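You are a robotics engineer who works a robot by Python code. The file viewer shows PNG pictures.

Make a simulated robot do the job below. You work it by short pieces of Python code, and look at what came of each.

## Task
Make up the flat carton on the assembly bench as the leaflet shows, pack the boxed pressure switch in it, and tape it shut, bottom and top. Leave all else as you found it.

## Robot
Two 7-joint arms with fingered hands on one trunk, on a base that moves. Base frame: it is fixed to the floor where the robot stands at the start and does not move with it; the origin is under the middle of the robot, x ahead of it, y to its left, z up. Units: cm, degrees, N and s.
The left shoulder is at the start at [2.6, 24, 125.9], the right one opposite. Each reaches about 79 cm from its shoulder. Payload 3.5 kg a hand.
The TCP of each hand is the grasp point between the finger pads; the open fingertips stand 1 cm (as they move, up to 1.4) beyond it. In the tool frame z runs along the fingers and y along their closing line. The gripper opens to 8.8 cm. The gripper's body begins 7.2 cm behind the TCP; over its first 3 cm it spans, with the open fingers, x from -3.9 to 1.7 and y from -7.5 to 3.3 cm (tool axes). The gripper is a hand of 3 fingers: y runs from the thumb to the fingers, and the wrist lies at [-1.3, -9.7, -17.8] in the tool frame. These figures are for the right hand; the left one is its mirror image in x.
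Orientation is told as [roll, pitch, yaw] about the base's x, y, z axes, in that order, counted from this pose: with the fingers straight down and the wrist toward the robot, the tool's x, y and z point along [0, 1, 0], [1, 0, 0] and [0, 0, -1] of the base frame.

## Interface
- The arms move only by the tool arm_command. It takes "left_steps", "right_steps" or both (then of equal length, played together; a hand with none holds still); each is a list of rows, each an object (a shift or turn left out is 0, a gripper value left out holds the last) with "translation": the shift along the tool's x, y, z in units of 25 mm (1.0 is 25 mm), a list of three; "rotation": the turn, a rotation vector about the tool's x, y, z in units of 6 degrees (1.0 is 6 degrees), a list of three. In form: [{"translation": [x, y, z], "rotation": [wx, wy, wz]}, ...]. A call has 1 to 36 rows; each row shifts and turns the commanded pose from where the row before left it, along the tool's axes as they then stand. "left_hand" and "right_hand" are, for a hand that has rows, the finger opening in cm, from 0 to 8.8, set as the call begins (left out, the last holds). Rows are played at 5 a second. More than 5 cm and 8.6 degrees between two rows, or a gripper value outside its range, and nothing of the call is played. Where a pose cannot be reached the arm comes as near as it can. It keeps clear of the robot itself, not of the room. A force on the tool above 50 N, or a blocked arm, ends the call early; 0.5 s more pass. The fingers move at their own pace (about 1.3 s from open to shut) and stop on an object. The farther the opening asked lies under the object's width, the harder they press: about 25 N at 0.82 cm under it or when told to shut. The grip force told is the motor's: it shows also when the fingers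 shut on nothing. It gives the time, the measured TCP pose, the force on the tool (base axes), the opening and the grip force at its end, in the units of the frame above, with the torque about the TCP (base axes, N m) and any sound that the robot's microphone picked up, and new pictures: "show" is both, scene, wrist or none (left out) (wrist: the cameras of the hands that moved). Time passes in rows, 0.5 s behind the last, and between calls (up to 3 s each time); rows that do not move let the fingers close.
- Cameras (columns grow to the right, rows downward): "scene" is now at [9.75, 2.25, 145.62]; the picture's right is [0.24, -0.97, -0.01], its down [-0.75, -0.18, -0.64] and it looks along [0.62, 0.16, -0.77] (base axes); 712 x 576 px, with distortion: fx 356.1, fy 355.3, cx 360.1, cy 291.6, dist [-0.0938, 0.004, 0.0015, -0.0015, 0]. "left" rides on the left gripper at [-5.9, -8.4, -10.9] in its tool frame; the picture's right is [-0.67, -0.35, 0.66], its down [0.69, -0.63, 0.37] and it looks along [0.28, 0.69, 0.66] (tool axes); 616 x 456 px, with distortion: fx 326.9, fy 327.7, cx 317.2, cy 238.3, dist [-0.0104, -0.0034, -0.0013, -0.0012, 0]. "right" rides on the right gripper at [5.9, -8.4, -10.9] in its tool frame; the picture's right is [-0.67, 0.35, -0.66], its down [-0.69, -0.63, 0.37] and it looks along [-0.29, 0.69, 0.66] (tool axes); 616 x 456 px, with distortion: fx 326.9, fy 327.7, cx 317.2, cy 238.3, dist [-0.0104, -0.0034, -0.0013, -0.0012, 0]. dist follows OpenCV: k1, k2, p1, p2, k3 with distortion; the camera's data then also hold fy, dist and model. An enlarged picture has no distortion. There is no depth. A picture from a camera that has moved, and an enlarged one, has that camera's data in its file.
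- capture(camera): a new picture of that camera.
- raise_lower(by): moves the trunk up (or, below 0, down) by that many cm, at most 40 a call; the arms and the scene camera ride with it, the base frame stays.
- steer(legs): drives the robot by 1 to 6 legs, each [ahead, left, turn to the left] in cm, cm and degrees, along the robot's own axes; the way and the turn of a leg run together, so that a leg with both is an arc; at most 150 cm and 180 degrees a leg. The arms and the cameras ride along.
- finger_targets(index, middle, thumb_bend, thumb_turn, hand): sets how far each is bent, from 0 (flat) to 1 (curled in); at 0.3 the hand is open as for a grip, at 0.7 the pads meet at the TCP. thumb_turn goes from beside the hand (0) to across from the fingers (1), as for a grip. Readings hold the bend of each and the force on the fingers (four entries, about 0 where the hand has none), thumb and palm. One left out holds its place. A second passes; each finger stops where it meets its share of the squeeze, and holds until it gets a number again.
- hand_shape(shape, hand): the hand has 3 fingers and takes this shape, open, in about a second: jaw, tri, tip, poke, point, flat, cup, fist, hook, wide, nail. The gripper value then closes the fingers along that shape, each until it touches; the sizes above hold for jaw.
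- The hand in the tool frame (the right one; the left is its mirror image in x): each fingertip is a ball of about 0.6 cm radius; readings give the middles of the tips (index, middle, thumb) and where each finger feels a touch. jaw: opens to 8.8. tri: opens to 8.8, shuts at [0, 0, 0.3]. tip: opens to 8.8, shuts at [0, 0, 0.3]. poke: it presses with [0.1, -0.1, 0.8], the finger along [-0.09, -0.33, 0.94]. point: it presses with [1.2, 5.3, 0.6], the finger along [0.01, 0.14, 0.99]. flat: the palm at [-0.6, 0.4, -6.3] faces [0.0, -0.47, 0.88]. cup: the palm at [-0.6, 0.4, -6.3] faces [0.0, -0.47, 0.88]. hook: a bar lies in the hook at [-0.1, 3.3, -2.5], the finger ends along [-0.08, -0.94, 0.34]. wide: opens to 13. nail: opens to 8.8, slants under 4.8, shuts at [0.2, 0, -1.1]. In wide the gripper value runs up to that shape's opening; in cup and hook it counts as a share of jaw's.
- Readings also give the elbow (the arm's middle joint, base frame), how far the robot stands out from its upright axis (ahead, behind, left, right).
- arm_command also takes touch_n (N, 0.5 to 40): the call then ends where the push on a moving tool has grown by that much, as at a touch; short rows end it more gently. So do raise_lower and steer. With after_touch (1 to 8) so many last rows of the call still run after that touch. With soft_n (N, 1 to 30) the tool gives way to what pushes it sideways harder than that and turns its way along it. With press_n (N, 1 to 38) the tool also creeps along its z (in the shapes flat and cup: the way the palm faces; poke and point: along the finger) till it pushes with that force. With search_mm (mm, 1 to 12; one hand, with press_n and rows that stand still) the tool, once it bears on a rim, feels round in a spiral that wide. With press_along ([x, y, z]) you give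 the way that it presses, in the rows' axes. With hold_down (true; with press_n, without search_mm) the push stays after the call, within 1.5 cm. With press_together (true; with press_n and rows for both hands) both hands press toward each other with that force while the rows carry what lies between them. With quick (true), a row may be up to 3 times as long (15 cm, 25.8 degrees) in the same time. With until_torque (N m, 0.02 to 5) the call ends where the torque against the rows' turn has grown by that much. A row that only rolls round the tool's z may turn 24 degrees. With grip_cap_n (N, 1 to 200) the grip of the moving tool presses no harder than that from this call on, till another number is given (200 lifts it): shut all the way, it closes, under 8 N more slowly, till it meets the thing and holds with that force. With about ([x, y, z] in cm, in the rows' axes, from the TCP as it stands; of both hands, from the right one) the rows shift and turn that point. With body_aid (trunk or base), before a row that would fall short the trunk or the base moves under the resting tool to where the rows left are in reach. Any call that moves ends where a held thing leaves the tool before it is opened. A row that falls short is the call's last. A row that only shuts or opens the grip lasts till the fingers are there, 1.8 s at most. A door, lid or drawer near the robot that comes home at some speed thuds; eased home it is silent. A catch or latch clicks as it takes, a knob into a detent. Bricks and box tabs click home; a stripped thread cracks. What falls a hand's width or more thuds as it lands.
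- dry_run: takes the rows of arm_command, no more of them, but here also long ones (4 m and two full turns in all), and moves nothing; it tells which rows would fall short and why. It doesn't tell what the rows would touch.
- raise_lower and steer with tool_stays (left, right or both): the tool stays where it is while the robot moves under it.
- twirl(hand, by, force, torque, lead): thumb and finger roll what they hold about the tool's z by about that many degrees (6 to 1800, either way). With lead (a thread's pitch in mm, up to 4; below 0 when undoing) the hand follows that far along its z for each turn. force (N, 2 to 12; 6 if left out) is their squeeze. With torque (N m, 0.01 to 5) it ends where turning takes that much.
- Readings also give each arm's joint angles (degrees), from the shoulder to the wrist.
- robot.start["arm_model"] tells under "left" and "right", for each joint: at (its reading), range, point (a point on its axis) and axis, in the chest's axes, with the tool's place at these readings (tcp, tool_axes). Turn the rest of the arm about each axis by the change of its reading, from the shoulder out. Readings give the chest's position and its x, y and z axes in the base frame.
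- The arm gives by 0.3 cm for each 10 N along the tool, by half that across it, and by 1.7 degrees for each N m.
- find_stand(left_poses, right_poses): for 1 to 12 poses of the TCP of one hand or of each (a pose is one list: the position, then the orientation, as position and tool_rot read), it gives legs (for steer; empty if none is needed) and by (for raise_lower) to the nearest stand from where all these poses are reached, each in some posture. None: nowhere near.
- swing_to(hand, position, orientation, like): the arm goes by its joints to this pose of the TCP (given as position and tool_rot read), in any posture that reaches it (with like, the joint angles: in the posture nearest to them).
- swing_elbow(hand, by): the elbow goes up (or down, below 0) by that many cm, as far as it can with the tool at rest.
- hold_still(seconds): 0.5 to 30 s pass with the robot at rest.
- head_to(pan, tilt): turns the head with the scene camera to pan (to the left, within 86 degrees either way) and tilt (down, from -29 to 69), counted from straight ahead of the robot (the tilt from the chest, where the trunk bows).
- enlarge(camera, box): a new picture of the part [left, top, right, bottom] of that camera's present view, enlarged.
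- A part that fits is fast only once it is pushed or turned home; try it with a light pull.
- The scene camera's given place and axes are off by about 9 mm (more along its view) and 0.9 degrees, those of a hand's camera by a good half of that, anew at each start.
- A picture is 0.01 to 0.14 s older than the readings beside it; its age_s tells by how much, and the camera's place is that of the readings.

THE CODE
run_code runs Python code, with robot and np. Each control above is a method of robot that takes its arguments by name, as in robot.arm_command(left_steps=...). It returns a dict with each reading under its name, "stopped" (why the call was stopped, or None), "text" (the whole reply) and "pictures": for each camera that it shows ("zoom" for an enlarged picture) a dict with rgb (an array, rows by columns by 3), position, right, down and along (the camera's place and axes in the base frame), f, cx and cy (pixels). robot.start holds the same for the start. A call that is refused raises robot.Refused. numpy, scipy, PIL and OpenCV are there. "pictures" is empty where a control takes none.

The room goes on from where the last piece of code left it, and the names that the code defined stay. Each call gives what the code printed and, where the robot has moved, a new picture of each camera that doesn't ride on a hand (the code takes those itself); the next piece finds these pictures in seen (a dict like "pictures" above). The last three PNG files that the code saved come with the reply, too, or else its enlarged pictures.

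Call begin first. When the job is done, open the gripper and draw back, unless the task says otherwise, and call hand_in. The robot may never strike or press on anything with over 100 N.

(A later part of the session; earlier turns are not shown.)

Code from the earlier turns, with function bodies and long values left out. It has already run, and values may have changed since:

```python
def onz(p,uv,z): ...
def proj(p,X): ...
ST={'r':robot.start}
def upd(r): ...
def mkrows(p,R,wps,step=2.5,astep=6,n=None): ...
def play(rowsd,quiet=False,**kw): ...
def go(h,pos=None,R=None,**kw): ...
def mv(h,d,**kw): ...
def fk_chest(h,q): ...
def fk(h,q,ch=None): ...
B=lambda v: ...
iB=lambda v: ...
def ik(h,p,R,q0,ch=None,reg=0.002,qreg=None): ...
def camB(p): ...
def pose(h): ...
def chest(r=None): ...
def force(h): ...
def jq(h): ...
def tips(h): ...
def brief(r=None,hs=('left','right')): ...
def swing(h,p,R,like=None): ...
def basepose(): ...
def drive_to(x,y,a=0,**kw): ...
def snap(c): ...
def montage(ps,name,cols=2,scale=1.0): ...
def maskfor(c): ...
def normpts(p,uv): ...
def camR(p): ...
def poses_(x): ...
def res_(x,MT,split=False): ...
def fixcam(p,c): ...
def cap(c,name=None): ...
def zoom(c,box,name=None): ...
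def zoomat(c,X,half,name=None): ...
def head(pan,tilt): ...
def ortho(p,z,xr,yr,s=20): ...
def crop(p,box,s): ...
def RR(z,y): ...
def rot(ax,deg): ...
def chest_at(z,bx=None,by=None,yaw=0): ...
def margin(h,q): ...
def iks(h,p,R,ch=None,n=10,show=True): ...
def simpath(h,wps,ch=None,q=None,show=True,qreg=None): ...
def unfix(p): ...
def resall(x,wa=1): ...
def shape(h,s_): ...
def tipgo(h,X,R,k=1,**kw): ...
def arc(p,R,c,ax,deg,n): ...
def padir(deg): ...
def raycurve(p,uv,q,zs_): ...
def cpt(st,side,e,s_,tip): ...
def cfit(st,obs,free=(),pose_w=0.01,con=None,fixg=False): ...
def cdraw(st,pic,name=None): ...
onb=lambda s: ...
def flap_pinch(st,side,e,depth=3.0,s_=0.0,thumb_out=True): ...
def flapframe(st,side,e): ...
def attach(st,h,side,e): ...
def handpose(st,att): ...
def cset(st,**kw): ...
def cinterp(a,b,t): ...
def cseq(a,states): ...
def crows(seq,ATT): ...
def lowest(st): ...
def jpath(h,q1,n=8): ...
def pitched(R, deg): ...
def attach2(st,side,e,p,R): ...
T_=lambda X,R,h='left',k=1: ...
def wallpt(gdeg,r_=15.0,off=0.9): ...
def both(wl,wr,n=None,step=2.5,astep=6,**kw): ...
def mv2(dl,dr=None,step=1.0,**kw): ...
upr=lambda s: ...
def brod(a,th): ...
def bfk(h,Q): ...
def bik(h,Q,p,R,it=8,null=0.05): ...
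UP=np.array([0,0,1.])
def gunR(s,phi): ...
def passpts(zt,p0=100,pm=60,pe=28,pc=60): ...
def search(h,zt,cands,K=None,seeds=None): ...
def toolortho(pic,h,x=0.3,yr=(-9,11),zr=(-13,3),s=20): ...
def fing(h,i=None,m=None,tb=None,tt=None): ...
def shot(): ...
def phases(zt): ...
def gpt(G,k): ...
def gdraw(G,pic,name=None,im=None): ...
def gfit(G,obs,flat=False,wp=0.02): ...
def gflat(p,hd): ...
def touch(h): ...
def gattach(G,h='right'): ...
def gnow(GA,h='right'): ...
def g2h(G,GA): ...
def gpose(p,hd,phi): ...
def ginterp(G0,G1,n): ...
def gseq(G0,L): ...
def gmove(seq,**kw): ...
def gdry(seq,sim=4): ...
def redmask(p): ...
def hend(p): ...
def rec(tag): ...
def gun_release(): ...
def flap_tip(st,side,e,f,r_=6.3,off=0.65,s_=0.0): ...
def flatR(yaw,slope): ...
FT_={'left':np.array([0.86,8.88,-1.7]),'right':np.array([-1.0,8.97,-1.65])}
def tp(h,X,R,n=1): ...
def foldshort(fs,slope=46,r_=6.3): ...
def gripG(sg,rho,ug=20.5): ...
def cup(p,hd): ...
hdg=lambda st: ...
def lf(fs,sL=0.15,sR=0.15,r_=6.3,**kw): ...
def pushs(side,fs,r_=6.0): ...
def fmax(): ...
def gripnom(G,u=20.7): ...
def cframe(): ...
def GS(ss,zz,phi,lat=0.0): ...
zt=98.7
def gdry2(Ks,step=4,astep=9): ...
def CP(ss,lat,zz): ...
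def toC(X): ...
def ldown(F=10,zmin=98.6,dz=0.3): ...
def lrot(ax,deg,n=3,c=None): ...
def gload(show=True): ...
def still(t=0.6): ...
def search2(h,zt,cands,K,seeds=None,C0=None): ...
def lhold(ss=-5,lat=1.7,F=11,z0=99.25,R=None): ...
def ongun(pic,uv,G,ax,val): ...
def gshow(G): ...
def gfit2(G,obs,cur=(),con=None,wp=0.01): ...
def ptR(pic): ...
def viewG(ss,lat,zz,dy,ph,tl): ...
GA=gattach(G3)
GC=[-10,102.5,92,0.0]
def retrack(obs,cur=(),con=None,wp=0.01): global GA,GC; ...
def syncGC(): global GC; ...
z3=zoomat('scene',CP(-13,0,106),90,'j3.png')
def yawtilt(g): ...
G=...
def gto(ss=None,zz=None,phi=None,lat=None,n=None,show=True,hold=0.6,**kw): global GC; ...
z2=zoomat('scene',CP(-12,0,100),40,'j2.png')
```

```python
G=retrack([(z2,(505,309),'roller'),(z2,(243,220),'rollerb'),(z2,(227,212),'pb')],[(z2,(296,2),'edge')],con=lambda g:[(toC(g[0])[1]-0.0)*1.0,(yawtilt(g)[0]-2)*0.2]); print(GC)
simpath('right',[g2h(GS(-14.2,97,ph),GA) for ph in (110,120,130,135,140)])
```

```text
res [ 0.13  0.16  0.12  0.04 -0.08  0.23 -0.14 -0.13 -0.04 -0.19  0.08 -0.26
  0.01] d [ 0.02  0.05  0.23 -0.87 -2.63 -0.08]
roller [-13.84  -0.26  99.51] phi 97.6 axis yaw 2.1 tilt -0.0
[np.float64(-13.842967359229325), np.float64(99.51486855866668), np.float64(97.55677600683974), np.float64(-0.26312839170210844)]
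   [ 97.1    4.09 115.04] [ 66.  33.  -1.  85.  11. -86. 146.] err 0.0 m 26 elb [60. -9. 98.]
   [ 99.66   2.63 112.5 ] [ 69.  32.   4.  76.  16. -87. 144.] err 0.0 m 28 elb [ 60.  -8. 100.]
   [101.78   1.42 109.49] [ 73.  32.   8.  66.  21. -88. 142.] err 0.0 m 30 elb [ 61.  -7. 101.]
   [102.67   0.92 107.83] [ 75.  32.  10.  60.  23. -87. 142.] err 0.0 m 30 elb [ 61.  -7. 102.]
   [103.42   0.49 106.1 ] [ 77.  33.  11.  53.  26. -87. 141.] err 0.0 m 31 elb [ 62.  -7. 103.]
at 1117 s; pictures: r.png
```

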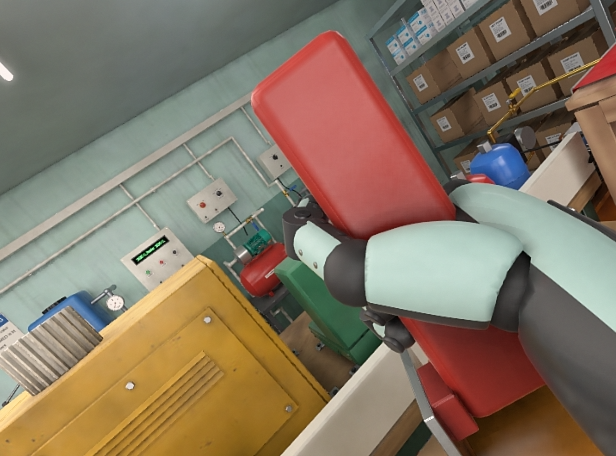

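```python
ldown(15,zmin=98.7,dz=0.2)
gto(-14.6,99.3,120,lat=0.2); gto(-14.6,97.6,140)
z1=zoomat('scene',CP(-13,0,99),45,'j1.png')
for k in range(8):
    f=gto(GC[0]+0.5)
    if f[0]<-5.5: break
z2=zoomat('scene',CP(-13,0,99),45,'j2.png')
```

```text
[ 0.96  1.66 99.2 ] [-0.65 -0.17 13.  ] [6.5, 5.1, 0.1, 0.1, 1.5, 0.0]
[ 0.94  1.67 99.21] [ 0.31 -0.98 14.9 ] [7.2, 6.2, 0.0, 0.0, 2.1, 0.0]
roller [-14.29   0.18  99.53] phi 120.7 Fr [-0.1  0.1  0.5] F [ 0.3 -0.4  0.7] M [ 0.07 -0.04  0.  ] | L [ 0.5  0.9 17.8] ff [36.5, 16.5, 0.0, 0.0, 42.8, 61.0]  []
      j [ 72.  38.  -1.  74.  25. -88. 147.] elbow [ -3.  25. 102.]
roller [-14.5    0.46  97.84] phi 140.9 Fr [-0.2 -0.2  0.1] F [-0.4 -0.  -0.3] M [ 0.02 -0.02 -0.04] | L [ 0.1  0.7 16.8] ff [36.4, 16.1, 0.0, 0.0, 42.7, 59.4]  []
      j [ 77.  37.   5.  52.  34. -86. 142.] elbow [ -3.  24. 105.]
roller [-14.04   0.39  97.84] phi 140.9 Fr [-0.  -0.1  0.4] F [ 0.5 -0.6  1.3] M [-0.01 -0.05  0.  ] | L [ 0.2  0.3 16.1] ff [36.5, 16.3, 0.0, 0.0, 42.7, 59.4]  []
      j [ 76.  37.   6.  54.  34. -88. 143.] elbow [ -2.  24. 104.]
roller [-13.47   0.24  97.89] phi 140.9 Fr [-0.2 -0.1  0.3] F [-0.  -0.9  0.3] M [ 0.02 -0.03  0.  ] | L [-0.5  0.8 16.6] ff [36.4, 16.2, 0.0, 0.0, 42.4, 59.3]  []
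      j [ 76.  37.   4.  56.  36. -89. 145.] elbow [ -2.  25. 104.]
roller [-12.87   0.35  97.91] phi 140.9 Fr [ 0.6  0.2 -0.1] F [0.5 0.7 0. ] M [ 0.03 -0.01  0.  ] | L [-0.7 -0.2 18.5] ff [36.5, 16.2, 0.0, 0.0, 42.4, 59.3]  []
      j [ 75.  37.   4.  58.  36. -91. 146.] elbow [ -2.  24. 103.]
roller [-12.54   0.33  97.69] phi 140.6 Fr [-1.2  0.1  0.3] F [-1.1 -0.5  0.2] M [0.01 0.04 0.09] | L [-0.5  0.9 16.8] ff [36.6, 16.2, 0.0, 0.1, 42.9, 58.7]  []
      j [ 74.  36.   5.  60.  36. -92. 146.] elbow [ -3.  24. 103.]
roller [-11.95   0.6   97.82] phi 140.6 Fr [-1.9 -0.   0. ] F [-1.6 -0.2  0.5] M [0.05 0.19 0.07] | L [ 0.1  0.1 16.3] ff [36.5, 15.9, 0.0, 0.0, 43.1, 57.2]  []
      j [ 74.  36.   5.  62.  36. -94. 147.] elbow [ -2.  25. 102.]
roller [-11.45   0.45  97.73] phi 140.3 Fr [-3.3  0.2  0.6] F [-3.3  0.9  0.8] M [0.11 0.2  0.17] | L [ 0.6 -0.1 17.7] ff [36.3, 16.1, 0.0, 0.0, 42.8, 56.1]  []
      j [ 73.  36.   5.  64.  36. -95. 148.] elbow [ -2.  24. 102.]
  > ['heard: rip']
roller [-11.     0.47  97.69] phi 140.3 Fr [-4.8  0.   0.4] F [-4.8  0.1  0.5] M [0.09 0.37 0.21] | L [ 0.5  0.9 17.1] ff [36.3, 16.1, 0.0, 0.0, 42.6, 54.7]  []
      j [ 72.  35.   5.  66.  36. -96. 149.] elbow [ -2.  25. 101.]
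roller [-10.7    0.46  97.73] phi 140.4 Fr [-5.2  0.1  0.2] F [-4.8 -0.7  0.6] M [0.07 0.44 0.28] | L [ 0.9  0.2 17.2] ff [36.4, 16.3, 0.0, 0.1, 42.5, 54.1]  []
      j [ 72.  35.   6.  67.  36. -97. 149.] elbow [ -2.  25. 101.]
at 1136 s; pictures: scene, j1.png, j2.png
```

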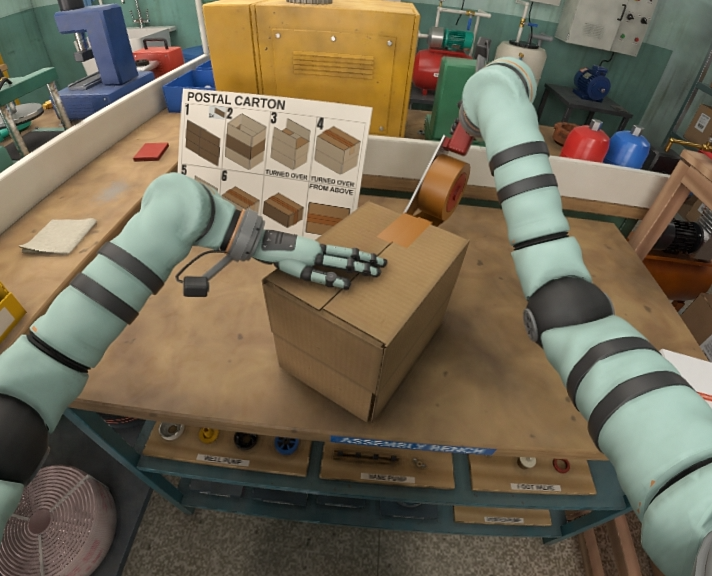

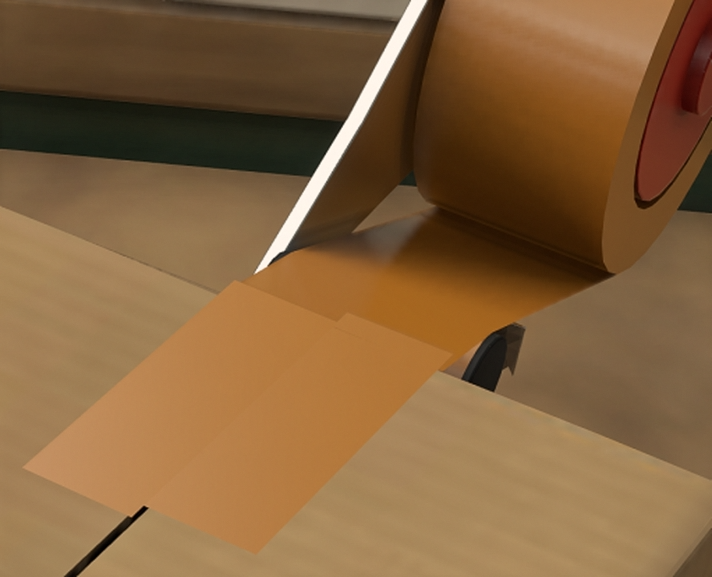

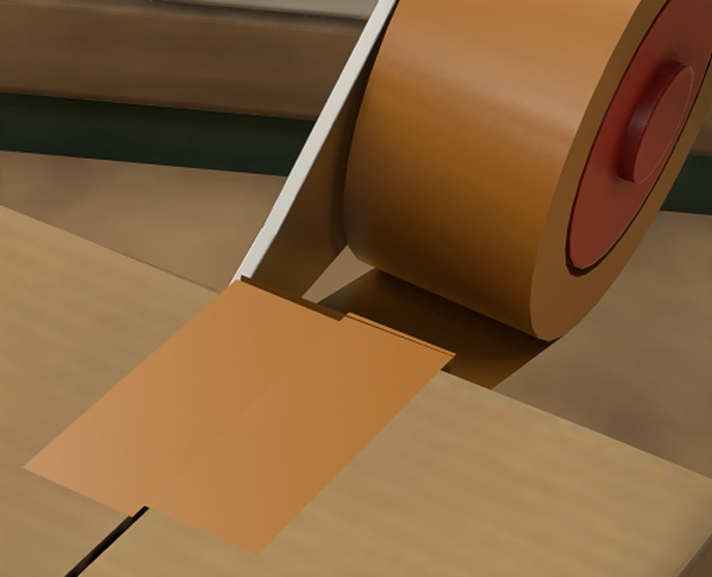

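```python
gto(GC[0]+0.3)
for k in range(5):
    f=gto(zz=GC[1]-0.8)
    if f[0]>-5: gto(GC[0]+0.35)
z2=zoomat('scene',CP(-15,0,99),70,'j2.png')
```

```text
roller [-10.19   0.46  97.67] phi 140.2 Fr [-5.1 -0.  -0. ] F [-4.8 -0.4  0.4] M [0.04 0.49 0.24] | L [ 0.6 -1.  16.3] ff [36.5, 16.7, 0.1, 0.0, 42.4, 53.8]  []
      j [ 71.  34.   6.  68.  36. -98. 150.] elbow [ -2.  25. 101.]
roller [-10.39   0.38  96.94] phi 140.2 Fr [-5.6 -0.1  0.5] F [-5.3  0.1  1.2] M [0.08 0.45 0.22] | L [ 0.7  0.9 17. ] ff [36.5, 16.6, 0.1, 0.0, 42.5, 54.0]  []
      j [ 70.  34.   6.  69.  36. -97. 150.] elbow [ -2.  24. 100.]
roller [-10.22   0.4   96.07] phi 140.2 Fr [-5.4 -0.2  0.2] F [-5.1 -0.5  0.7] M [0.07 0.48 0.2 ] | L [ 1.3  1.1 16.9] ff [36.6, 16.9, 0.0, 0.1, 42.5, 54.2]  []
      j [ 69.  34.   6.  69.  35. -96. 150.] elbow [ -2.  25. 100.]
roller [-10.23   0.39  95.32] phi 140.2 Fr [-5.5  0.1  0.2] F [-5.2 -0.6  0.5] M [0.1  0.48 0.28] | L [ 1.8  0.7 17.5] ff [36.7, 16.8, 0.0, 0.0, 43.0, 54.2]  []
      j [ 68.  34.   6.  69.  35. -95. 150.] elbow [-2. 25. 99.]
roller [-10.26   0.42  94.44] phi 140.2 Fr [-5.7 -0.   0.5] F [-5.1  0.1  2. ] M [0.06 0.47 0.27] | L [ 0.9  0.8 17.3] ff [36.7, 16.8, 0.1, 0.0, 43.0, 54.3]  []
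      j [ 68.  34.   5.  70.  34. -94. 150.] elbow [-1. 25. 99.]
roller [-10.34   0.23  93.7 ] phi 140.3 Fr [-4.4  0.  -0.1] F [-4.  -0.7  0.5] M [0.05 0.45 0.23] | L [-0.1  0.9 16.7] ff [36.7, 16.8, 0.1, 0.0, 42.9, 54.6]  []
      j [ 67.  33.   5.  69.  34. -93. 150.] elbow [-1. 25. 99.]
roller [-9.94  0.34 93.65] phi 140.2 Fr [-5.1  0.2 -0.1] F [-5.   0.5  0.3] M [0.06 0.51 0.26] | L [ 0.1  1.5 16.8] ff [37.0, 17.3, 0.0, 0.0, 43.7, 54.3]  []
      j [ 66.  33.   5.  70.  34. -94. 150.] elbow [-1. 25. 98.]
at 1147 s; pictures: scene, j2.png
```

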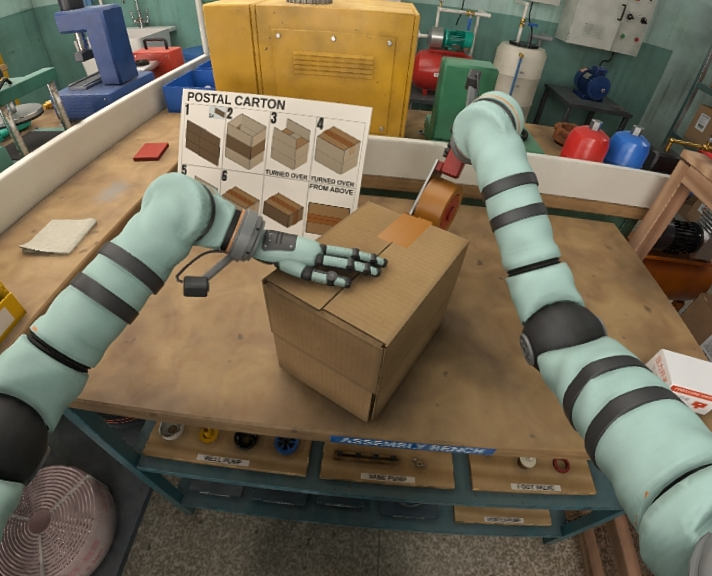

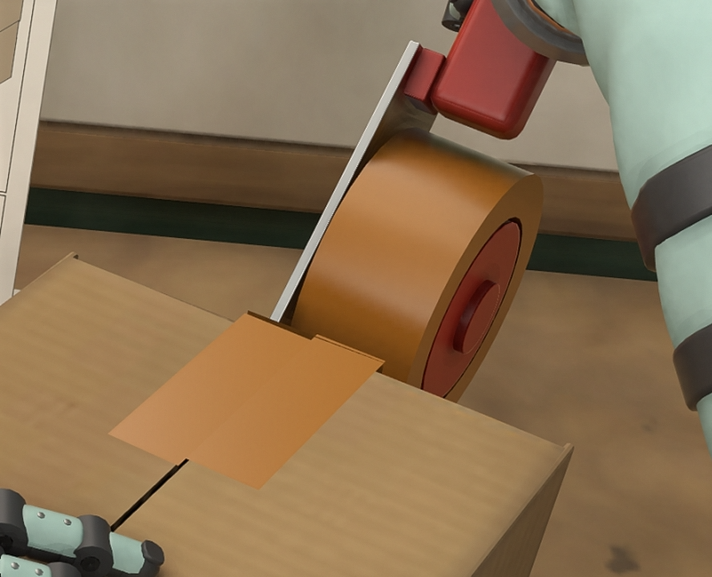

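```python
gto(GC[0]+0.3)
for k in range(4): f=gto(zz=GC[1]+1.2)
gto(GC[0]-2.0); gto(GC[0]-2.0)
gto(zz=101.3,phi=120); 
z2=zoomat('scene',CP(-13,0,101),60,'j2.png')
```

```text
roller [-9.75  0.4  93.54] phi 140.0 Fr [-5.4  0.1 -0.2] F [-5.2 -0.3  0. ] M [0.1  0.57 0.27] | L [ 1.   1.  17.2] ff [37.1, 17.4, 0.1, 0.0, 43.9, 53.7]  []
      j [ 66.  33.   5.  71.  34. -94. 150.] elbow [-1. 25. 98.]
roller [-9.52  0.33 94.89] phi 140.0 Fr [-4.2  0.1 -0.7] F [-4.   0.3  0. ] M [0.03 0.56 0.19] | L [ 1.6  0.7 16.6] ff [37.0, 17.7, 0.1, 0.0, 44.0, 53.8]  []
      j [ 67.  34.   5.  72.  35. -96. 151.] elbow [-2. 25. 98.]
roller [-9.59  0.4  96.08] phi 140.1 Fr [-4.1  0.1 -0.5] F [-3.8  0.1  0. ] M [0.06 0.51 0.19] | L [ 0.5  0.6 16.2] ff [37.0, 17.6, 0.0, 0.1, 44.0, 54.0]  []
      j [ 69.  34.   5.  71.  36. -98. 151.] elbow [-2. 25. 99.]
roller [-9.67  0.29 97.14] phi 140.1 Fr [-4.7 -0.1 -0.3] F [-4.1  0.1  1. ] M [0.02 0.52 0.19] | L [ 0.9 -0.2 17.4] ff [37.2, 18.0, 0.0, 0.0, 44.1, 54.2]  []
      j [ 70.  34.   6.  71.  36. -99. 151.] elbow [ -2.  24. 100.]
roller [-9.66  0.46 98.55] phi 140.1 Fr [-5.9 -0.4  0.4] F [-5.3 -0.1  1.8] M [0.04 0.51 0.19] | L [ 1.   0.1 16.5] ff [37.0, 17.3, 0.1, 0.0, 44.3, 54.3]  []
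      j [  72.   34.    6.   70.   36. -100.  151.] elbow [ -2.  24. 101.]
roller [-11.35   0.26  98.75] phi 141.1 Fr [-0.1  0.1  0.2] F [-0.1  0.2  0.3] M [ 0.03 -0.01  0.01] | L [ 0.7  0.5 17.5] ff [35.5, 16.8, 0.0, 0.0, 40.5, 58.0]  []
      j [ 74.  36.   6.  63.  36. -96. 148.] elbow [ -2.  24. 103.]
roller [-13.34   0.28  98.68] phi 141.1 Fr [0.5 0.3 0.2] F [0.6 1.1 0.9] M [ 0.06 -0.07 -0.01] | L [-0.8  0.3 16.9] ff [35.8, 17.1, 0.1, 0.0, 40.5, 58.6]  []
      j [ 77.  37.   5.  56.  35. -90. 145.] elbow [ -3.  24. 104.]
roller [-13.17   0.33 101.73] phi 121.1 Fr [ 0.6  0.2 -0.2] F [0.6 0.9 0.1] M [ 0.01 -0.04 -0.02] | L [ 0.1 -0.1 16.6] ff [36.1, 17.1, 0.1, 0.0, 40.5, 60.1]  []
      j [ 74.  38.  -0.  76.  27. -93. 147.] elbow [ -3.  25. 103.]
at 1161 s; pictures: scene, j2.png
```

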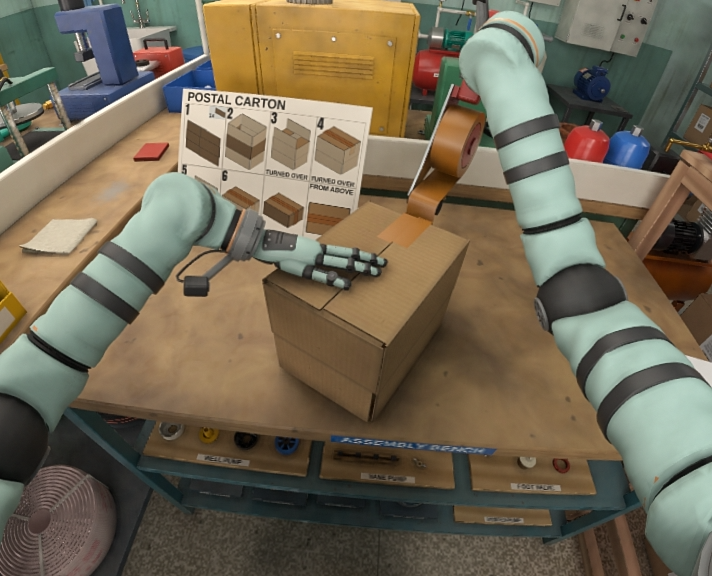

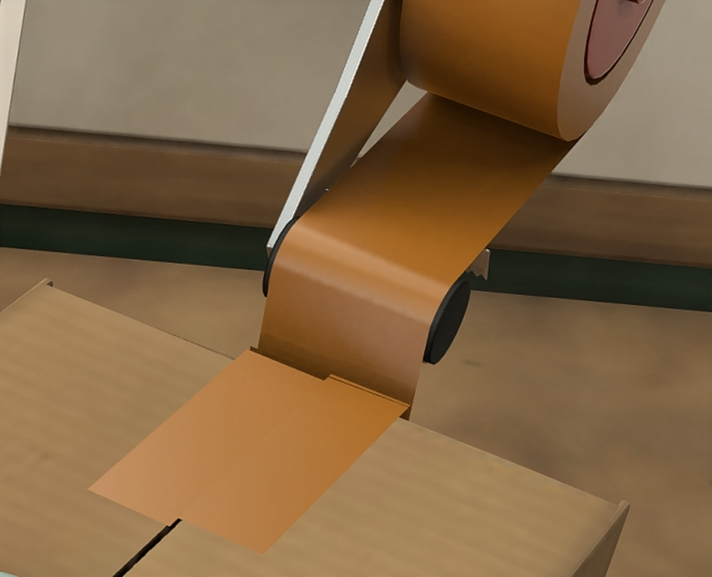

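```python
G=retrack([(z2,(447,322),'roller'),(z2,(282,256),'rollerb'),(z2,(270,246),'pb')],[(z2,(377,2),'edge'),(z2,(563,70),'rp'),(z2,(575,138),'rp'),(z2,(400,50),'rm')],con=lambda g:[(toC(g[0])[1]-0.0)*0.7,(yawtilt(g)[0]-1)*0.15]); print(GC)
gto(GC[0]+1.5,101.5,102,lat=0.0); gto(-10.3,101.0,88)
def gpress(F=6,dz=0.25,n=8):
    for k in range(n):
        if gload(False)[2]>F: break
        gto(zz=GC[1]-dz)
gpress(5.5)
z2=zoomat('scene',CP(-9,0,100),50,'j2.png')
```

```text
res [ 0.19  0.08 -0.07  0.01 -0.14  0.08 -0.13 -0.14  0.03 -0.12  0.11  0.
  0.16  0.07 -0.11  0.09] d [ 0.1  -0.1  -0.3  -0.96 -4.14 -0.76]
roller [-14.49  -0.16 100.48] phi 117.0 axis yaw 1.6 tilt -1.7
[np.float64(-14.494633880619453), np.float64(100.48417702046586), np.float64(117.03995276203383), np.float64(-0.1574132920211014)]
roller [-12.92  -0.07 101.13] phi 101.7 Fr [-0.4  0.1  0.6] F [0.1 0.  0.8] M [0.06 0.03 0.  ] | L [-0.7 -0.  16.1] ff [36.5, 17.2, 0.0, 0.0, 40.8, 61.1]  []
      j [ 70.  37.  -6.  92.  19. -96. 150.] elbow [ -2.  25. 101.]
roller [-10.38   0.05 100.85] phi 87.8 Fr [-0.1  0.2  0.1] F [ 0.2 -0.   0.1] M [0.06 0.03 0.03] | L [-0.8  0.1 15.8] ff [36.9, 17.3, 0.1, 0.1, 40.8, 61.6]  []
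      j [ 66.  35. -12. 106.   7. -98. 150.] elbow [-2. 26. 99.]
roller [-10.43  -0.01 100.39] phi 87.8 Fr [-0.3 -0.2  1.1] F [-0.  -0.3  1.1] M [ 0.    0.02 -0.01] | L [-0.4  0.4 16.4] ff [36.9, 17.3, 0.0, 0.0, 40.8, 61.6]  []
      j [ 66.  35. -12. 106.   6. -98. 151.] elbow [-1. 26. 98.]
roller [-10.3   -0.14 100.34] phi 87.8 Fr [-0.2 -0.1  1.3] F [-0.1 -0.3  1.2] M [ 0.05 -0.02 -0.01] | L [ 0.2 -0.  16.3] ff [36.9, 17.2, 0.0, 0.1, 40.8, 61.6]  []
      j [ 66.  35. -12. 106.   6. -98. 151.] elbow [-1. 26. 98.]
roller [-10.31  -0.17  99.97] phi 87.9 Fr [-0.3  0.1  0.6] F [ 0.3 -0.1  0.7] M [ 0.05  0.04 -0.01] | L [-0.7  0.3 16.7] ff [36.9, 17.2, 0.0, 0.0, 40.6, 61.6]  []
      j [ 65.  35. -12. 106.   6. -98. 151.] elbow [-1. 26. 98.]
roller [-10.24  -0.2   99.92] phi 88.1 Fr [-0.5 -0.1  3.6] F [-0.2  0.   3.7] M [ 0.14 -0.07  0.  ] | L [-0.1  0.4 15.6] ff [37.4, 18.0, 0.0, 0.0, 40.6, 62.2]  []
      j [ 65.  35. -12. 106.   6. -98. 151.] elbow [-1. 26. 98.]
  > ['heard: snap, rip']
roller [-10.05   0.13  99.83] phi 88.3 Fr [-1.  -0.2  9.8] F [-0.8  0.7 10. ] M [ 0.38 -0.27  0.03] | L [-1.2  0.7 15.8] ff [38.2, 19.1, 0.1, 0.0, 40.2, 63.1]  []
      j [ 65.  34. -12. 106.   6. -98. 151.] elbow [-1. 26. 98.]
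at 1173 s; pictures: scene, r.png, j2.png
```

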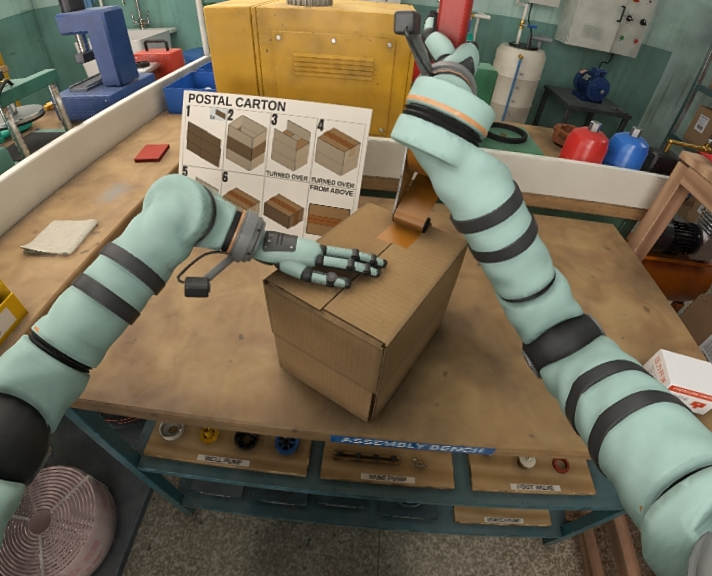

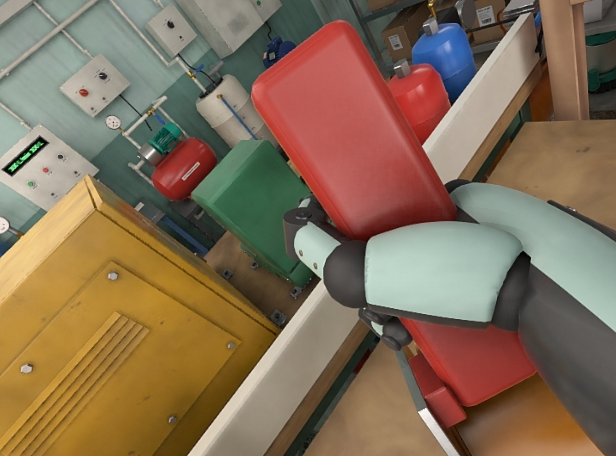

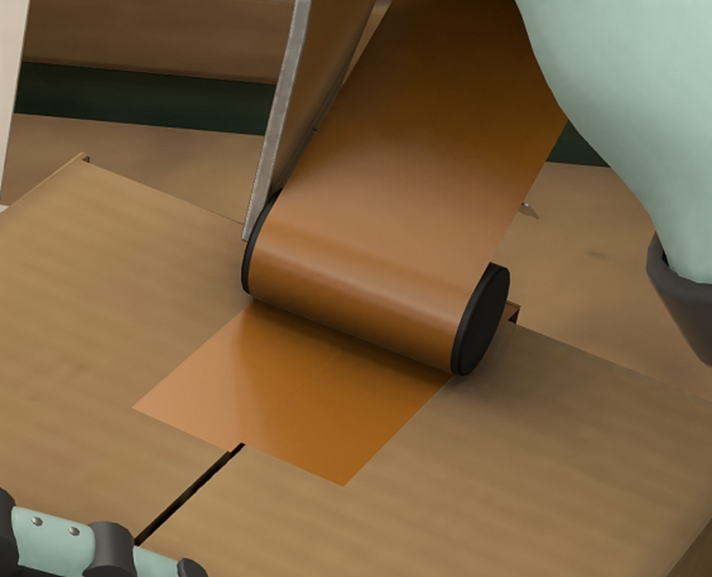

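```python
def groll(ss,F=7,lo=5.5,hi=9.5,**kw):
    f=gto(ss,**kw)
    for k in range(3):
        if f[2]<lo: f=gto(zz=GC[1]-min(0.25,(F-f[2])*0.06),show=False); f=gload(False)
        elif f[2]>hi: gto(zz=GC[1]+min(0.25,(f[2]-F)*0.05),show=False); f=gload(False)
        else: break
    return f
for ss in (-8.5,-7,-5.5,-4,-2.6): groll(ss)
z2=zoomat('scene',CP(-3,0,100),55,'j2.png')
```

```text
> ['heard: rip']
roller [-8.38  0.12 99.76] phi 88.2 Fr [-0.6 -0.3  7.1] F [-1.3 -0.3  6.9] M [ 0.26 -0.25  0.03] | L [-1.1  0.2 16.4] ff [37.9, 18.2, 0.0, 0.0, 40.5, 62.5]  []
      j [  65.   32.  -12.  109.    5. -101.  150.] elbow [-0. 25. 97.]
  > ['heard: rip']
roller [-6.79  0.09 99.69] phi 88.2 Fr [-0.7 -0.2  7.7] F [-0.3  0.1  7.8] M [ 0.3  -0.21  0.  ] | L [-0.9 -0.1 15. ] ff [38.1, 18.4, 0.0, 0.1, 40.4, 62.5]  []
      j [  65.   30.  -12.  111.    4. -104.  150.] elbow [ 0. 24. 97.]
roller [-5.37  0.15 99.71] phi 88.2 Fr [-0.8 -0.3  8.6] F [-0.8  0.2  8.7] M [ 0.31 -0.26  0.01] | L [-2.2 -0.5 16.1] ff [38.4, 18.6, 0.0, 0.0, 40.5, 62.5]  []
      j [  65.   29.  -13.  112.    4. -107.  151.] elbow [ 1. 24. 96.]
  > ['heard: rip']
roller [-3.72  0.09 99.83] phi 88.2 Fr [-0.8 -0.4  8.6] F [-0.6 -0.2  8.7] M [ 0.32 -0.25  0.  ] | L [-1.8  1.1 15.3] ff [38.3, 18.6, 0.0, 0.0, 40.2, 62.2]  []
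      j [  65.   26.  -14.  114.    4. -109.  150.] elbow [ 1. 23. 96.]
  > ['heard: rip']
roller [-2.47  0.04 99.73] phi 88.2 Fr [-0.6 -0.3  6.1] F [-0.3 -0.4  6.1] M [ 0.19 -0.17  0.03] | L [-0.7 -0.  16.9] ff [38.4, 18.6, 0.0, 0.0, 40.1, 61.8]  []
      j [  65.   24.  -14.  115.    2. -111.  150.] elbow [ 2. 22. 96.]
at 1182 s; pictures: scene, j2.png
```

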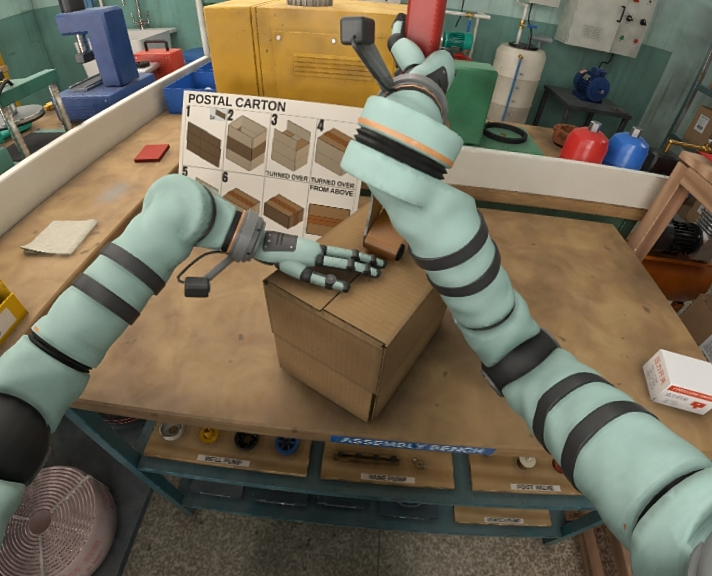

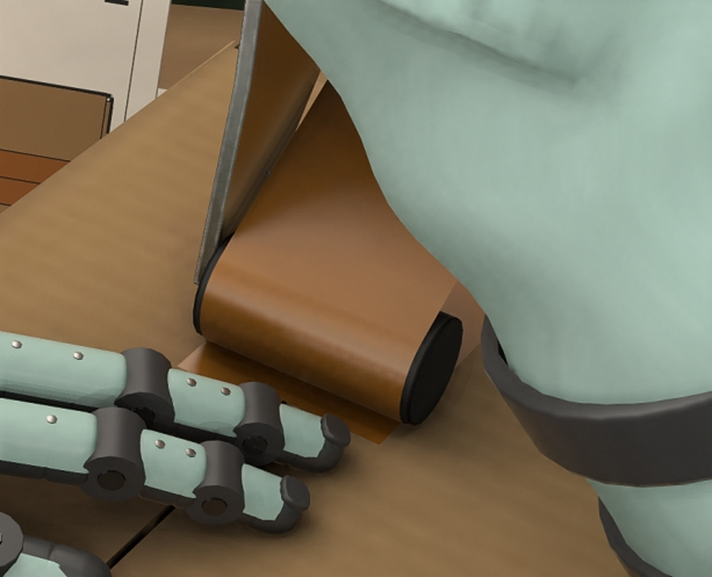

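```python
mv('left',[0,0,1.5],step=0.4,quiet=True); mv('left',[-0.5,7,2],step=1.5,quiet=True)
go('left',[66,44,106],flatR(-60,20)); gload()
def segd(a,b,c,d):
    t=np.linspace(0,1,15); A=a+(b-a)*t[:,None]; Bq=c+(d-c)*t[:,None]; return np.linalg.norm(A[:,None]-Bq[None],axis=2).min()
def caps(h,q,ch=None,gun=False):
    p,R,pts,_=fk(h,q,ch); sx=1 if h=='right' else -1
    L=[(pts[1],pts[3],6.5,'upper'),(pts[3],pts[5],5.5,'fore'),(pts[5],p+R@[0,-3,-9],5,'hand'),(p+R@[sx*5.9,-8.4,-10.9],p+R@[sx*3,-8,-14],2.8,'cam')]
    if gun:
        g=(p+R@GA[0],R@GA[1]); L+=[(g[0]+g[1]@[3.3,16,0],g[0]+g[1]@[3.3,28,0],2.2,'handle'),(g[0]+g[1]@[6,10.6,0],g[0]+g[1]@[6,10.6,0.1],6,'roll'),(p+R@[0,0,-4],p+R@[3,0,-3],4.5,'fist')]
    else: L+=[(p+R@[0,0,-6],p+R@FT_[h],2.5,'fingers')]
    return L
def clear(L1,L2):
    return min((round(segd(a,b,c,d)-r1-r2,1),n1,n2) for a,b,r1,n1 in L1 for c,d,r2,n2 in L2)
def cartclear(L,zlo=80,zhi=None):
    zhi=zt if zhi is None else zhi; out=[]
    for a,b,r,n in L:
        if n in('fingers','roll'): continue
        X=toC(a+(b-a)*np.linspace(0,1,15)[:,None]); d=np.c_[np.maximum(np.abs(X[:,0])-12.4,0),np.maximum(np.abs(X[:,1])-8.8,0),np.maximum(X[:,2]-zhi,0)]
        out.append((round(np.linalg.norm(d,axis=1).min()-r,1),n))
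    return min(out)
KE=[(3,99.9,88),(8,99.9,85),(11.5,99.9,80),(13.6,99.9,55),(13.8,98.5,30),(13.5,95.5,25),(13.5,95.5,50),(14,95.5,65)]
q=jq('right'); QE=[]
for k in KE:
    q=simpath('right',[g2h(GS(*k),GA)],q=q,show=False); QE.append(q); Lr=caps('right',q,gun=True)
    print(k,q.round(0),round(margin('right',q)),'carton',cartclear(Lr),'left',clear(Lr,caps('left',jq('left'))))
```

```text
t=1187.3 stopped=None
 left: p=[ 66.18  43.83 106.18] rpy=[  0.   -8.  -60.1] F=[ 1.  -0.1 -0.4] M=[ 0.01 -0.   -0.01] w=0.0 g=0.0 ff=[0.0, 0.0, 0.1, 0.0, 0.1, 0.1] j=[  87   48  -37   69  137 -102  -10] elb=[ 35.  57. 110.]
  > stops so far: 2, the hardest at 52 N
roller [-2.54 -0.07 99.72] phi 88.3 Fr [-0.7 -0.3  7.5] F [-0.5  0.6  7.7] M [ 0.26 -0.23 -0.02] | L [-0.9 -0.4 -0.4] ff [38.6, 18.5, 0.0, 0.0, 40.3, 62.1]  []
(3, 99.9, 88) [  66.   12.  -16.  118.   -8. -116.  145.] 26 carton (np.float64(0.8), 'fore') left (np.float64(15.9), 'roll', 'fingers')
(8, 99.9, 85) [  65.    4.  -22.  120.  -19. -117.  141.] 24 carton (np.float64(-0.4), 'fore') left (np.float64(13.2), 'roll', 'fingers')
(11.5, 99.9, 80) [  65.   -2.  -28.  121.  -29. -116.  138.] 21 carton (np.float64(0.6), 'upper') left (np.float64(11.8), 'roll', 'fingers')
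(13.6, 99.9, 55) [  62.   -0.  -50.  118.  -50. -108.  135.] 23 carton (np.float64(1.8), 'upper') left (np.float64(11.8), 'roll', 'fingers')
(13.8, 98.5, 30) [ 57.   5. -67. 112. -73. -97. 135.] 28 carton (np.float64(4.3), 'fore') left (np.float64(8.4), 'cam', 'upper')
(13.5, 95.5, 25) [ 53.   7. -70. 107. -81. -96. 140.] 30 carton (np.float64(5.5), 'fore') left (np.float64(10.7), 'cam', 'upper')
(13.5, 95.5, 50) [ 47.  -4. -53. 115. -72. -91. 135.] 19 carton (np.float64(7.6), 'upper') left (np.float64(11.3), 'cam', 'upper')
(14, 95.5, 65) [ 46. -12. -42. 118. -65. -90. 131.] 11 carton (np.float64(8.7), 'upper') left (np.float64(11.5), 'roll', 'fingers')
at 1187 s; pictures: scene
```

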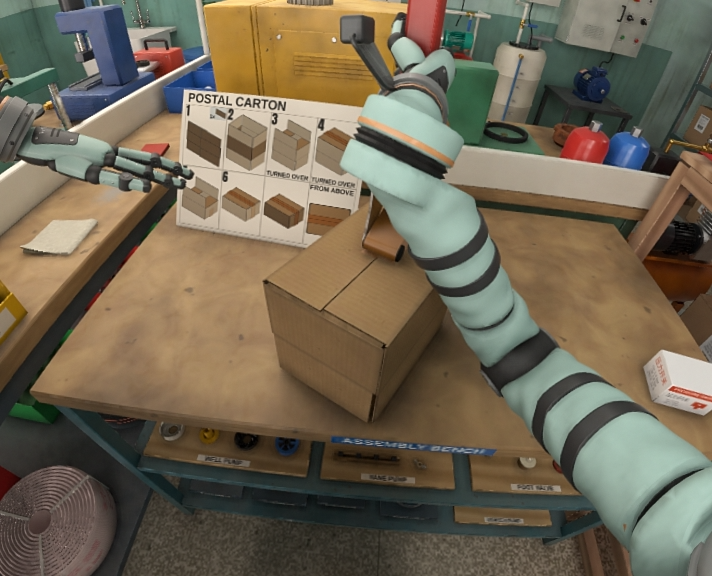

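```python
def simK(K,ch,q0=None,show=False):
    q=jq('right') if q0 is None else q0; mm=99;cc=(99,''); out=[]
    for k in K:
        p_,R_=g2h(GS(*k),GA)
        for it in range(2): q,e=ik('right',p_,R_,q,ch,qreg=0.8*q+0.2*np.r_[35,35,-10,80,q[4:]*0.8])
        Lr=caps('right',q,ch,gun=True); c1=cartclear(Lr); mm=min(mm,margin('right',q) if e<0.2 else -e,q[3]-20); cc=min(cc,c1); out.append(q)
        if show: print(k,q.round(0),c1,round(e,2))
    return round(mm),cc,out
for st in ((14.7,10.2,110,22),(10,10,110,22),(10,12,114,22),(7,12,114,22),(10,12,118,22),(10,6,114,22),(6,10,110,22)):
    ch=chest_at(st[2],st[0],st[1],st[3]); m,cc,out=simK([(-2.5,99.9,88),(0,99.9,88)]+KE,ch); print(st,m,cc,out[0].round(0),out[-3].round(0))
```

```text
(14.7, 10.2, 110, 22) 11 (np.float64(0.3), 'fore') [  65.   20.  -12.  113.   -4. -108.  145.] [ 50.   6. -68. 106. -84. -93. 140.]
(10, 10, 110, 22) 14 (np.float64(2.3), 'fore') [ 67.  24. -12. 103.  -4. -99. 147.] [ 51.   9. -62. 103. -84. -89. 146.]
(10, 12, 114, 22) 18 (np.float64(4.1), 'fore') [ 58.  25. -14. 104.  -6. -95. 150.] [ 43.  11. -63. 101. -89. -91. 154.]
(7, 12, 114, 22) 14 (np.float64(5.3), 'fore') [ 61.  27. -14.  97.  -7. -89. 152.] [ 43.  12. -59.  98. -89. -89. 158.]
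(10, 12, 118, 22) 9 (np.float64(6.2), 'fore') [ 53.  26. -17. 102. -11. -91. 155.] [ 38.   9. -63.  92. -92. -95. 163.]
(10, 6, 114, 22) 12 (np.float64(5.6), 'fore') [ 64.  20. -19.  95. -11. -96. 155.] [ 49.   1. -62.  86. -87. -94. 158.]
(6, 10, 110, 22) 17 (np.float64(4.1), 'fore') [ 70.  26. -13.  94.  -5. -92. 149.] [ 51.  11. -58. 100. -85. -86. 151.]
at 1187 s; pictures: none, as the robot has not moved
```

```python
gto(zz=GC[1]+0.15,show=False)
drive_to(10,12,basepose()[1],tool_stays='right'); gload()
upd(robot.raise_lower(by=114-chest()[0][2],tool_stays='right')); gload(); syncGC(); print(GC)
groll(GC[0]+0.3)
for ss in (0,2,4):
    groll(ss,lat=0); print(cartclear(caps('right',jq('right'),gun=True)))
z2=zoomat('scene',CP(3,0,99),75,'j2.png')
```

```text
base (array([10.19, 11.65]), 22.0) None
roller [-2.71 -0.15 99.58] phi 88.0 Fr [-0.5 -0.3  2.8] F [-0.   0.1  3. ] M [ 0.06 -0.   -0.02] | L [-0.  -0.3 -0.6] ff [38.5, 18.0, 0.0, 0.0, 40.5, 61.2]  []
roller [-2.58 -0.04 99.68] phi 88.1 Fr [-0.3 -0.2  4.6] F [-0.5  0.   4.6] M [ 0.17 -0.18 -0.01] | L [ 1.1 -0.3  0.8] ff [38.6, 17.9, 0.0, 0.0, 40.1, 60.9]  []
[np.float64(-2.579330925640749), np.float64(99.6849597310167), np.float64(88.07303674744499), np.float64(-0.03691520214147289)]
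roller [-2.47  0.1  99.75] phi 87.9 Fr [-0.3  0.   0.2] F [-0.  -0.9  0. ] M [0.04 0.05 0.02] | L [-0.5  0.5  0.3] ff [38.3, 17.8, 0.0, 0.0, 40.8, 60.9]  []
      j [ 57.  28. -15. 107.  -4. -95. 153.] elbow [ 7. 27. 99.]
  > ['heard: rip']
roller [-0.02  0.06 99.63] phi 88.2 Fr [-0.5  0.   6.1] F [-1.2  1.2  6.2] M [ 0.24 -0.22  0.05] | L [ 0.3 -0.3 -0.3] ff [38.9, 18.1, 0.0, 0.1, 39.8, 60.6]  []
      j [ 56.  22. -14. 109.  -7. -97. 149.] elbow [ 9. 26. 97.]
(np.float64(6.2), 'fore')
  > ['heard: rip']
roller [ 1.95 -0.1  99.68] phi 88.1 Fr [-0.1  0.3  2.9] F [0.5 0.9 3.2] M [ 0.17 -0.1   0.02] | L [-0.6  0.4  0.1] ff [38.8, 17.4, 0.0, 0.0, 40.4, 60.4]  []
      j [ 56.  20. -14. 111.  -9. -99. 148.] elbow [10. 25. 97.]
(np.float64(5.7), 'fore')
  > ['heard: rip']
roller [ 4.27  0.18 99.33] phi 88.4 Fr [ 0.2 -0.1  8.2] F [-0.4  0.7  8.2] M [ 0.31 -0.47  0.01] | L [-0.3 -0.5  0.5] ff [40.8, 18.3, 0.0, 0.0, 39.7, 61.2]  []
      j [  56.   17.  -16.  113.  -10. -102.  148.] elbow [11. 24. 96.]
(np.float64(5.2), 'fore')
at 1205 s; pictures: scene, j2.png
```

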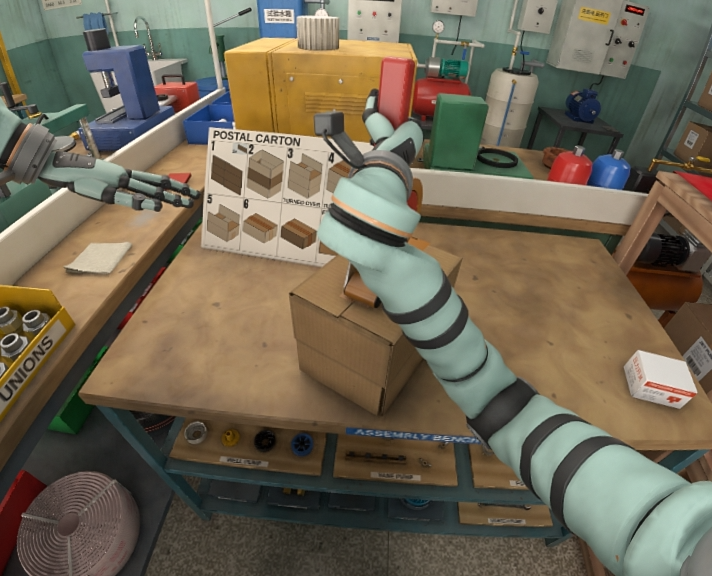

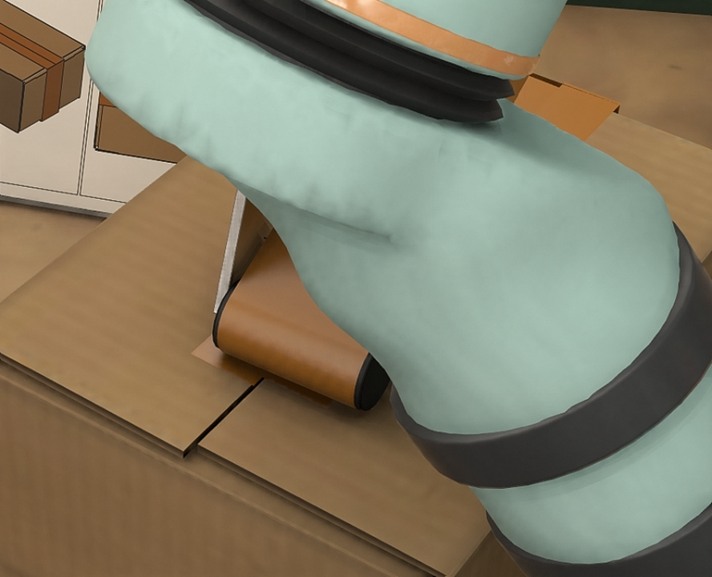

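```python
G=retrack([(z2,(372,381),'roller'),(z2,(229,310),'rollerb'),(z2,(219,311),'pb')],[(z2,(240,192),'edge')],con=lambda g:[(g[0][2]-99.88)*1.5,(yawtilt(g)[0]-1)*0.15]); print(GC)
def dirtool(d,h='right'): return [float(x) for x in pose(h)[1].T@np.array(d,float)]
gto(11.0,phi=GC[2]-6,lat=0.1,n=14,press_n=7,press_along=dirtool(-UP),hold=0.5); syncGC(); print(GC)
print(cartclear(caps('right',jq('right'),gun=True)))
z2=zoomat('scene',CP(8,0,99),75,'j2.png')
```

```text
res [ 0.12 -0.09  0.07  0.06 -0.21  0.19 -0.09 -0.17 -0.14 -0.19  0.05 -0.2
 -0.05] d [-0.25  0.24 -0.02  1.97  6.18 -1.32]
roller [ 6.93  0.49 99.75] phi 94.7 axis yaw 0.7 tilt 0.7
[np.float64(6.927764965490806), np.float64(99.74948123333226), np.float64(94.72839152052678), np.float64(0.49178022830254764)]
  > ['heard: rip, rip']
roller [11.16  0.23 99.68] phi 89.1 Fr [-0.1 -0.3 12.1] F [-0.3  0.1 12.1] M [ 0.5  -0.67  0.05] | L [ 0.6  0.8 -0.4] ff [42.3, 18.8, 0.0, 0.1, 39.4, 61.2]  []
      j [  56.   12.  -23.  117.  -18. -105.  148.] elbow [14. 23. 95.]
[np.float64(11.1594762978898), np.float64(99.67980014698072), np.float64(89.09330667964208), np.float64(0.2263941357150228)]
(np.float64(5.0), 'fore')
at 1209 s; pictures: scene, r.png, j2.png
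```

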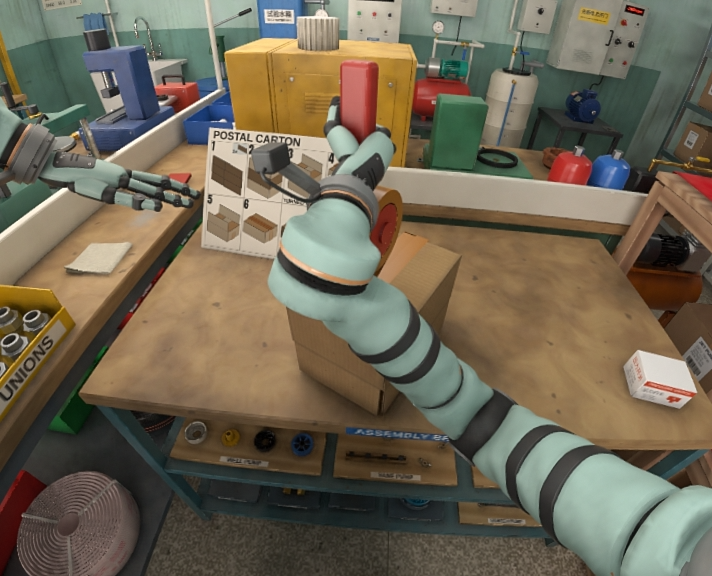

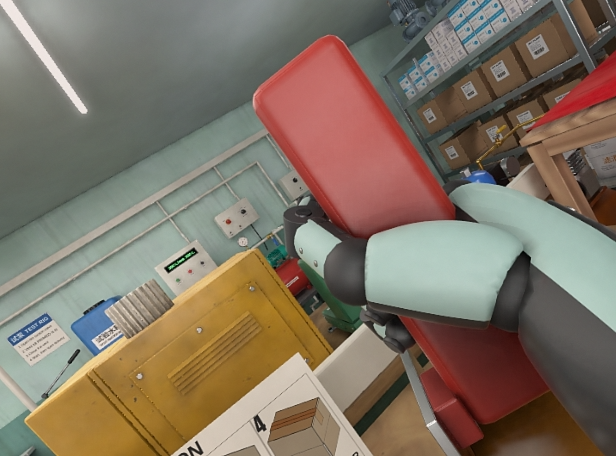

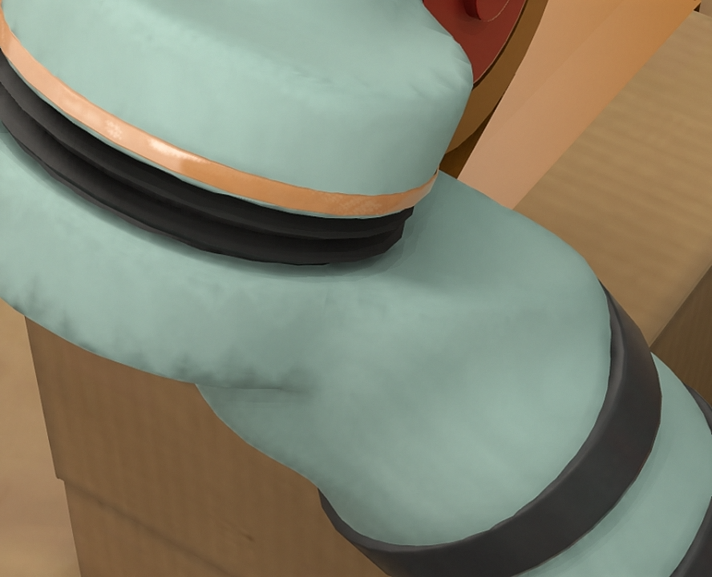

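```python
gto(zz=GC[1]+0.3)
pl=cap('left','l.png'); zl=zoomat('left',CP(10,0,101),90,'l2.png')
```

```text
roller [10.76  0.14 99.76] phi 88.5 Fr [-0.3  0.2  7.2] F [-0.2  0.5  7.3] M [ 0.38 -0.33  0.04] | L [ 0.1  0.4 -0.5] ff [41.5, 17.8, 0.0, 0.0, 40.8, 60.8]  []
      j [  56.   12.  -23.  117.  -18. -105.  147.] elbow [14. 23. 95.]
at 1210 s; pictures: scene, l.png, l2.png
```

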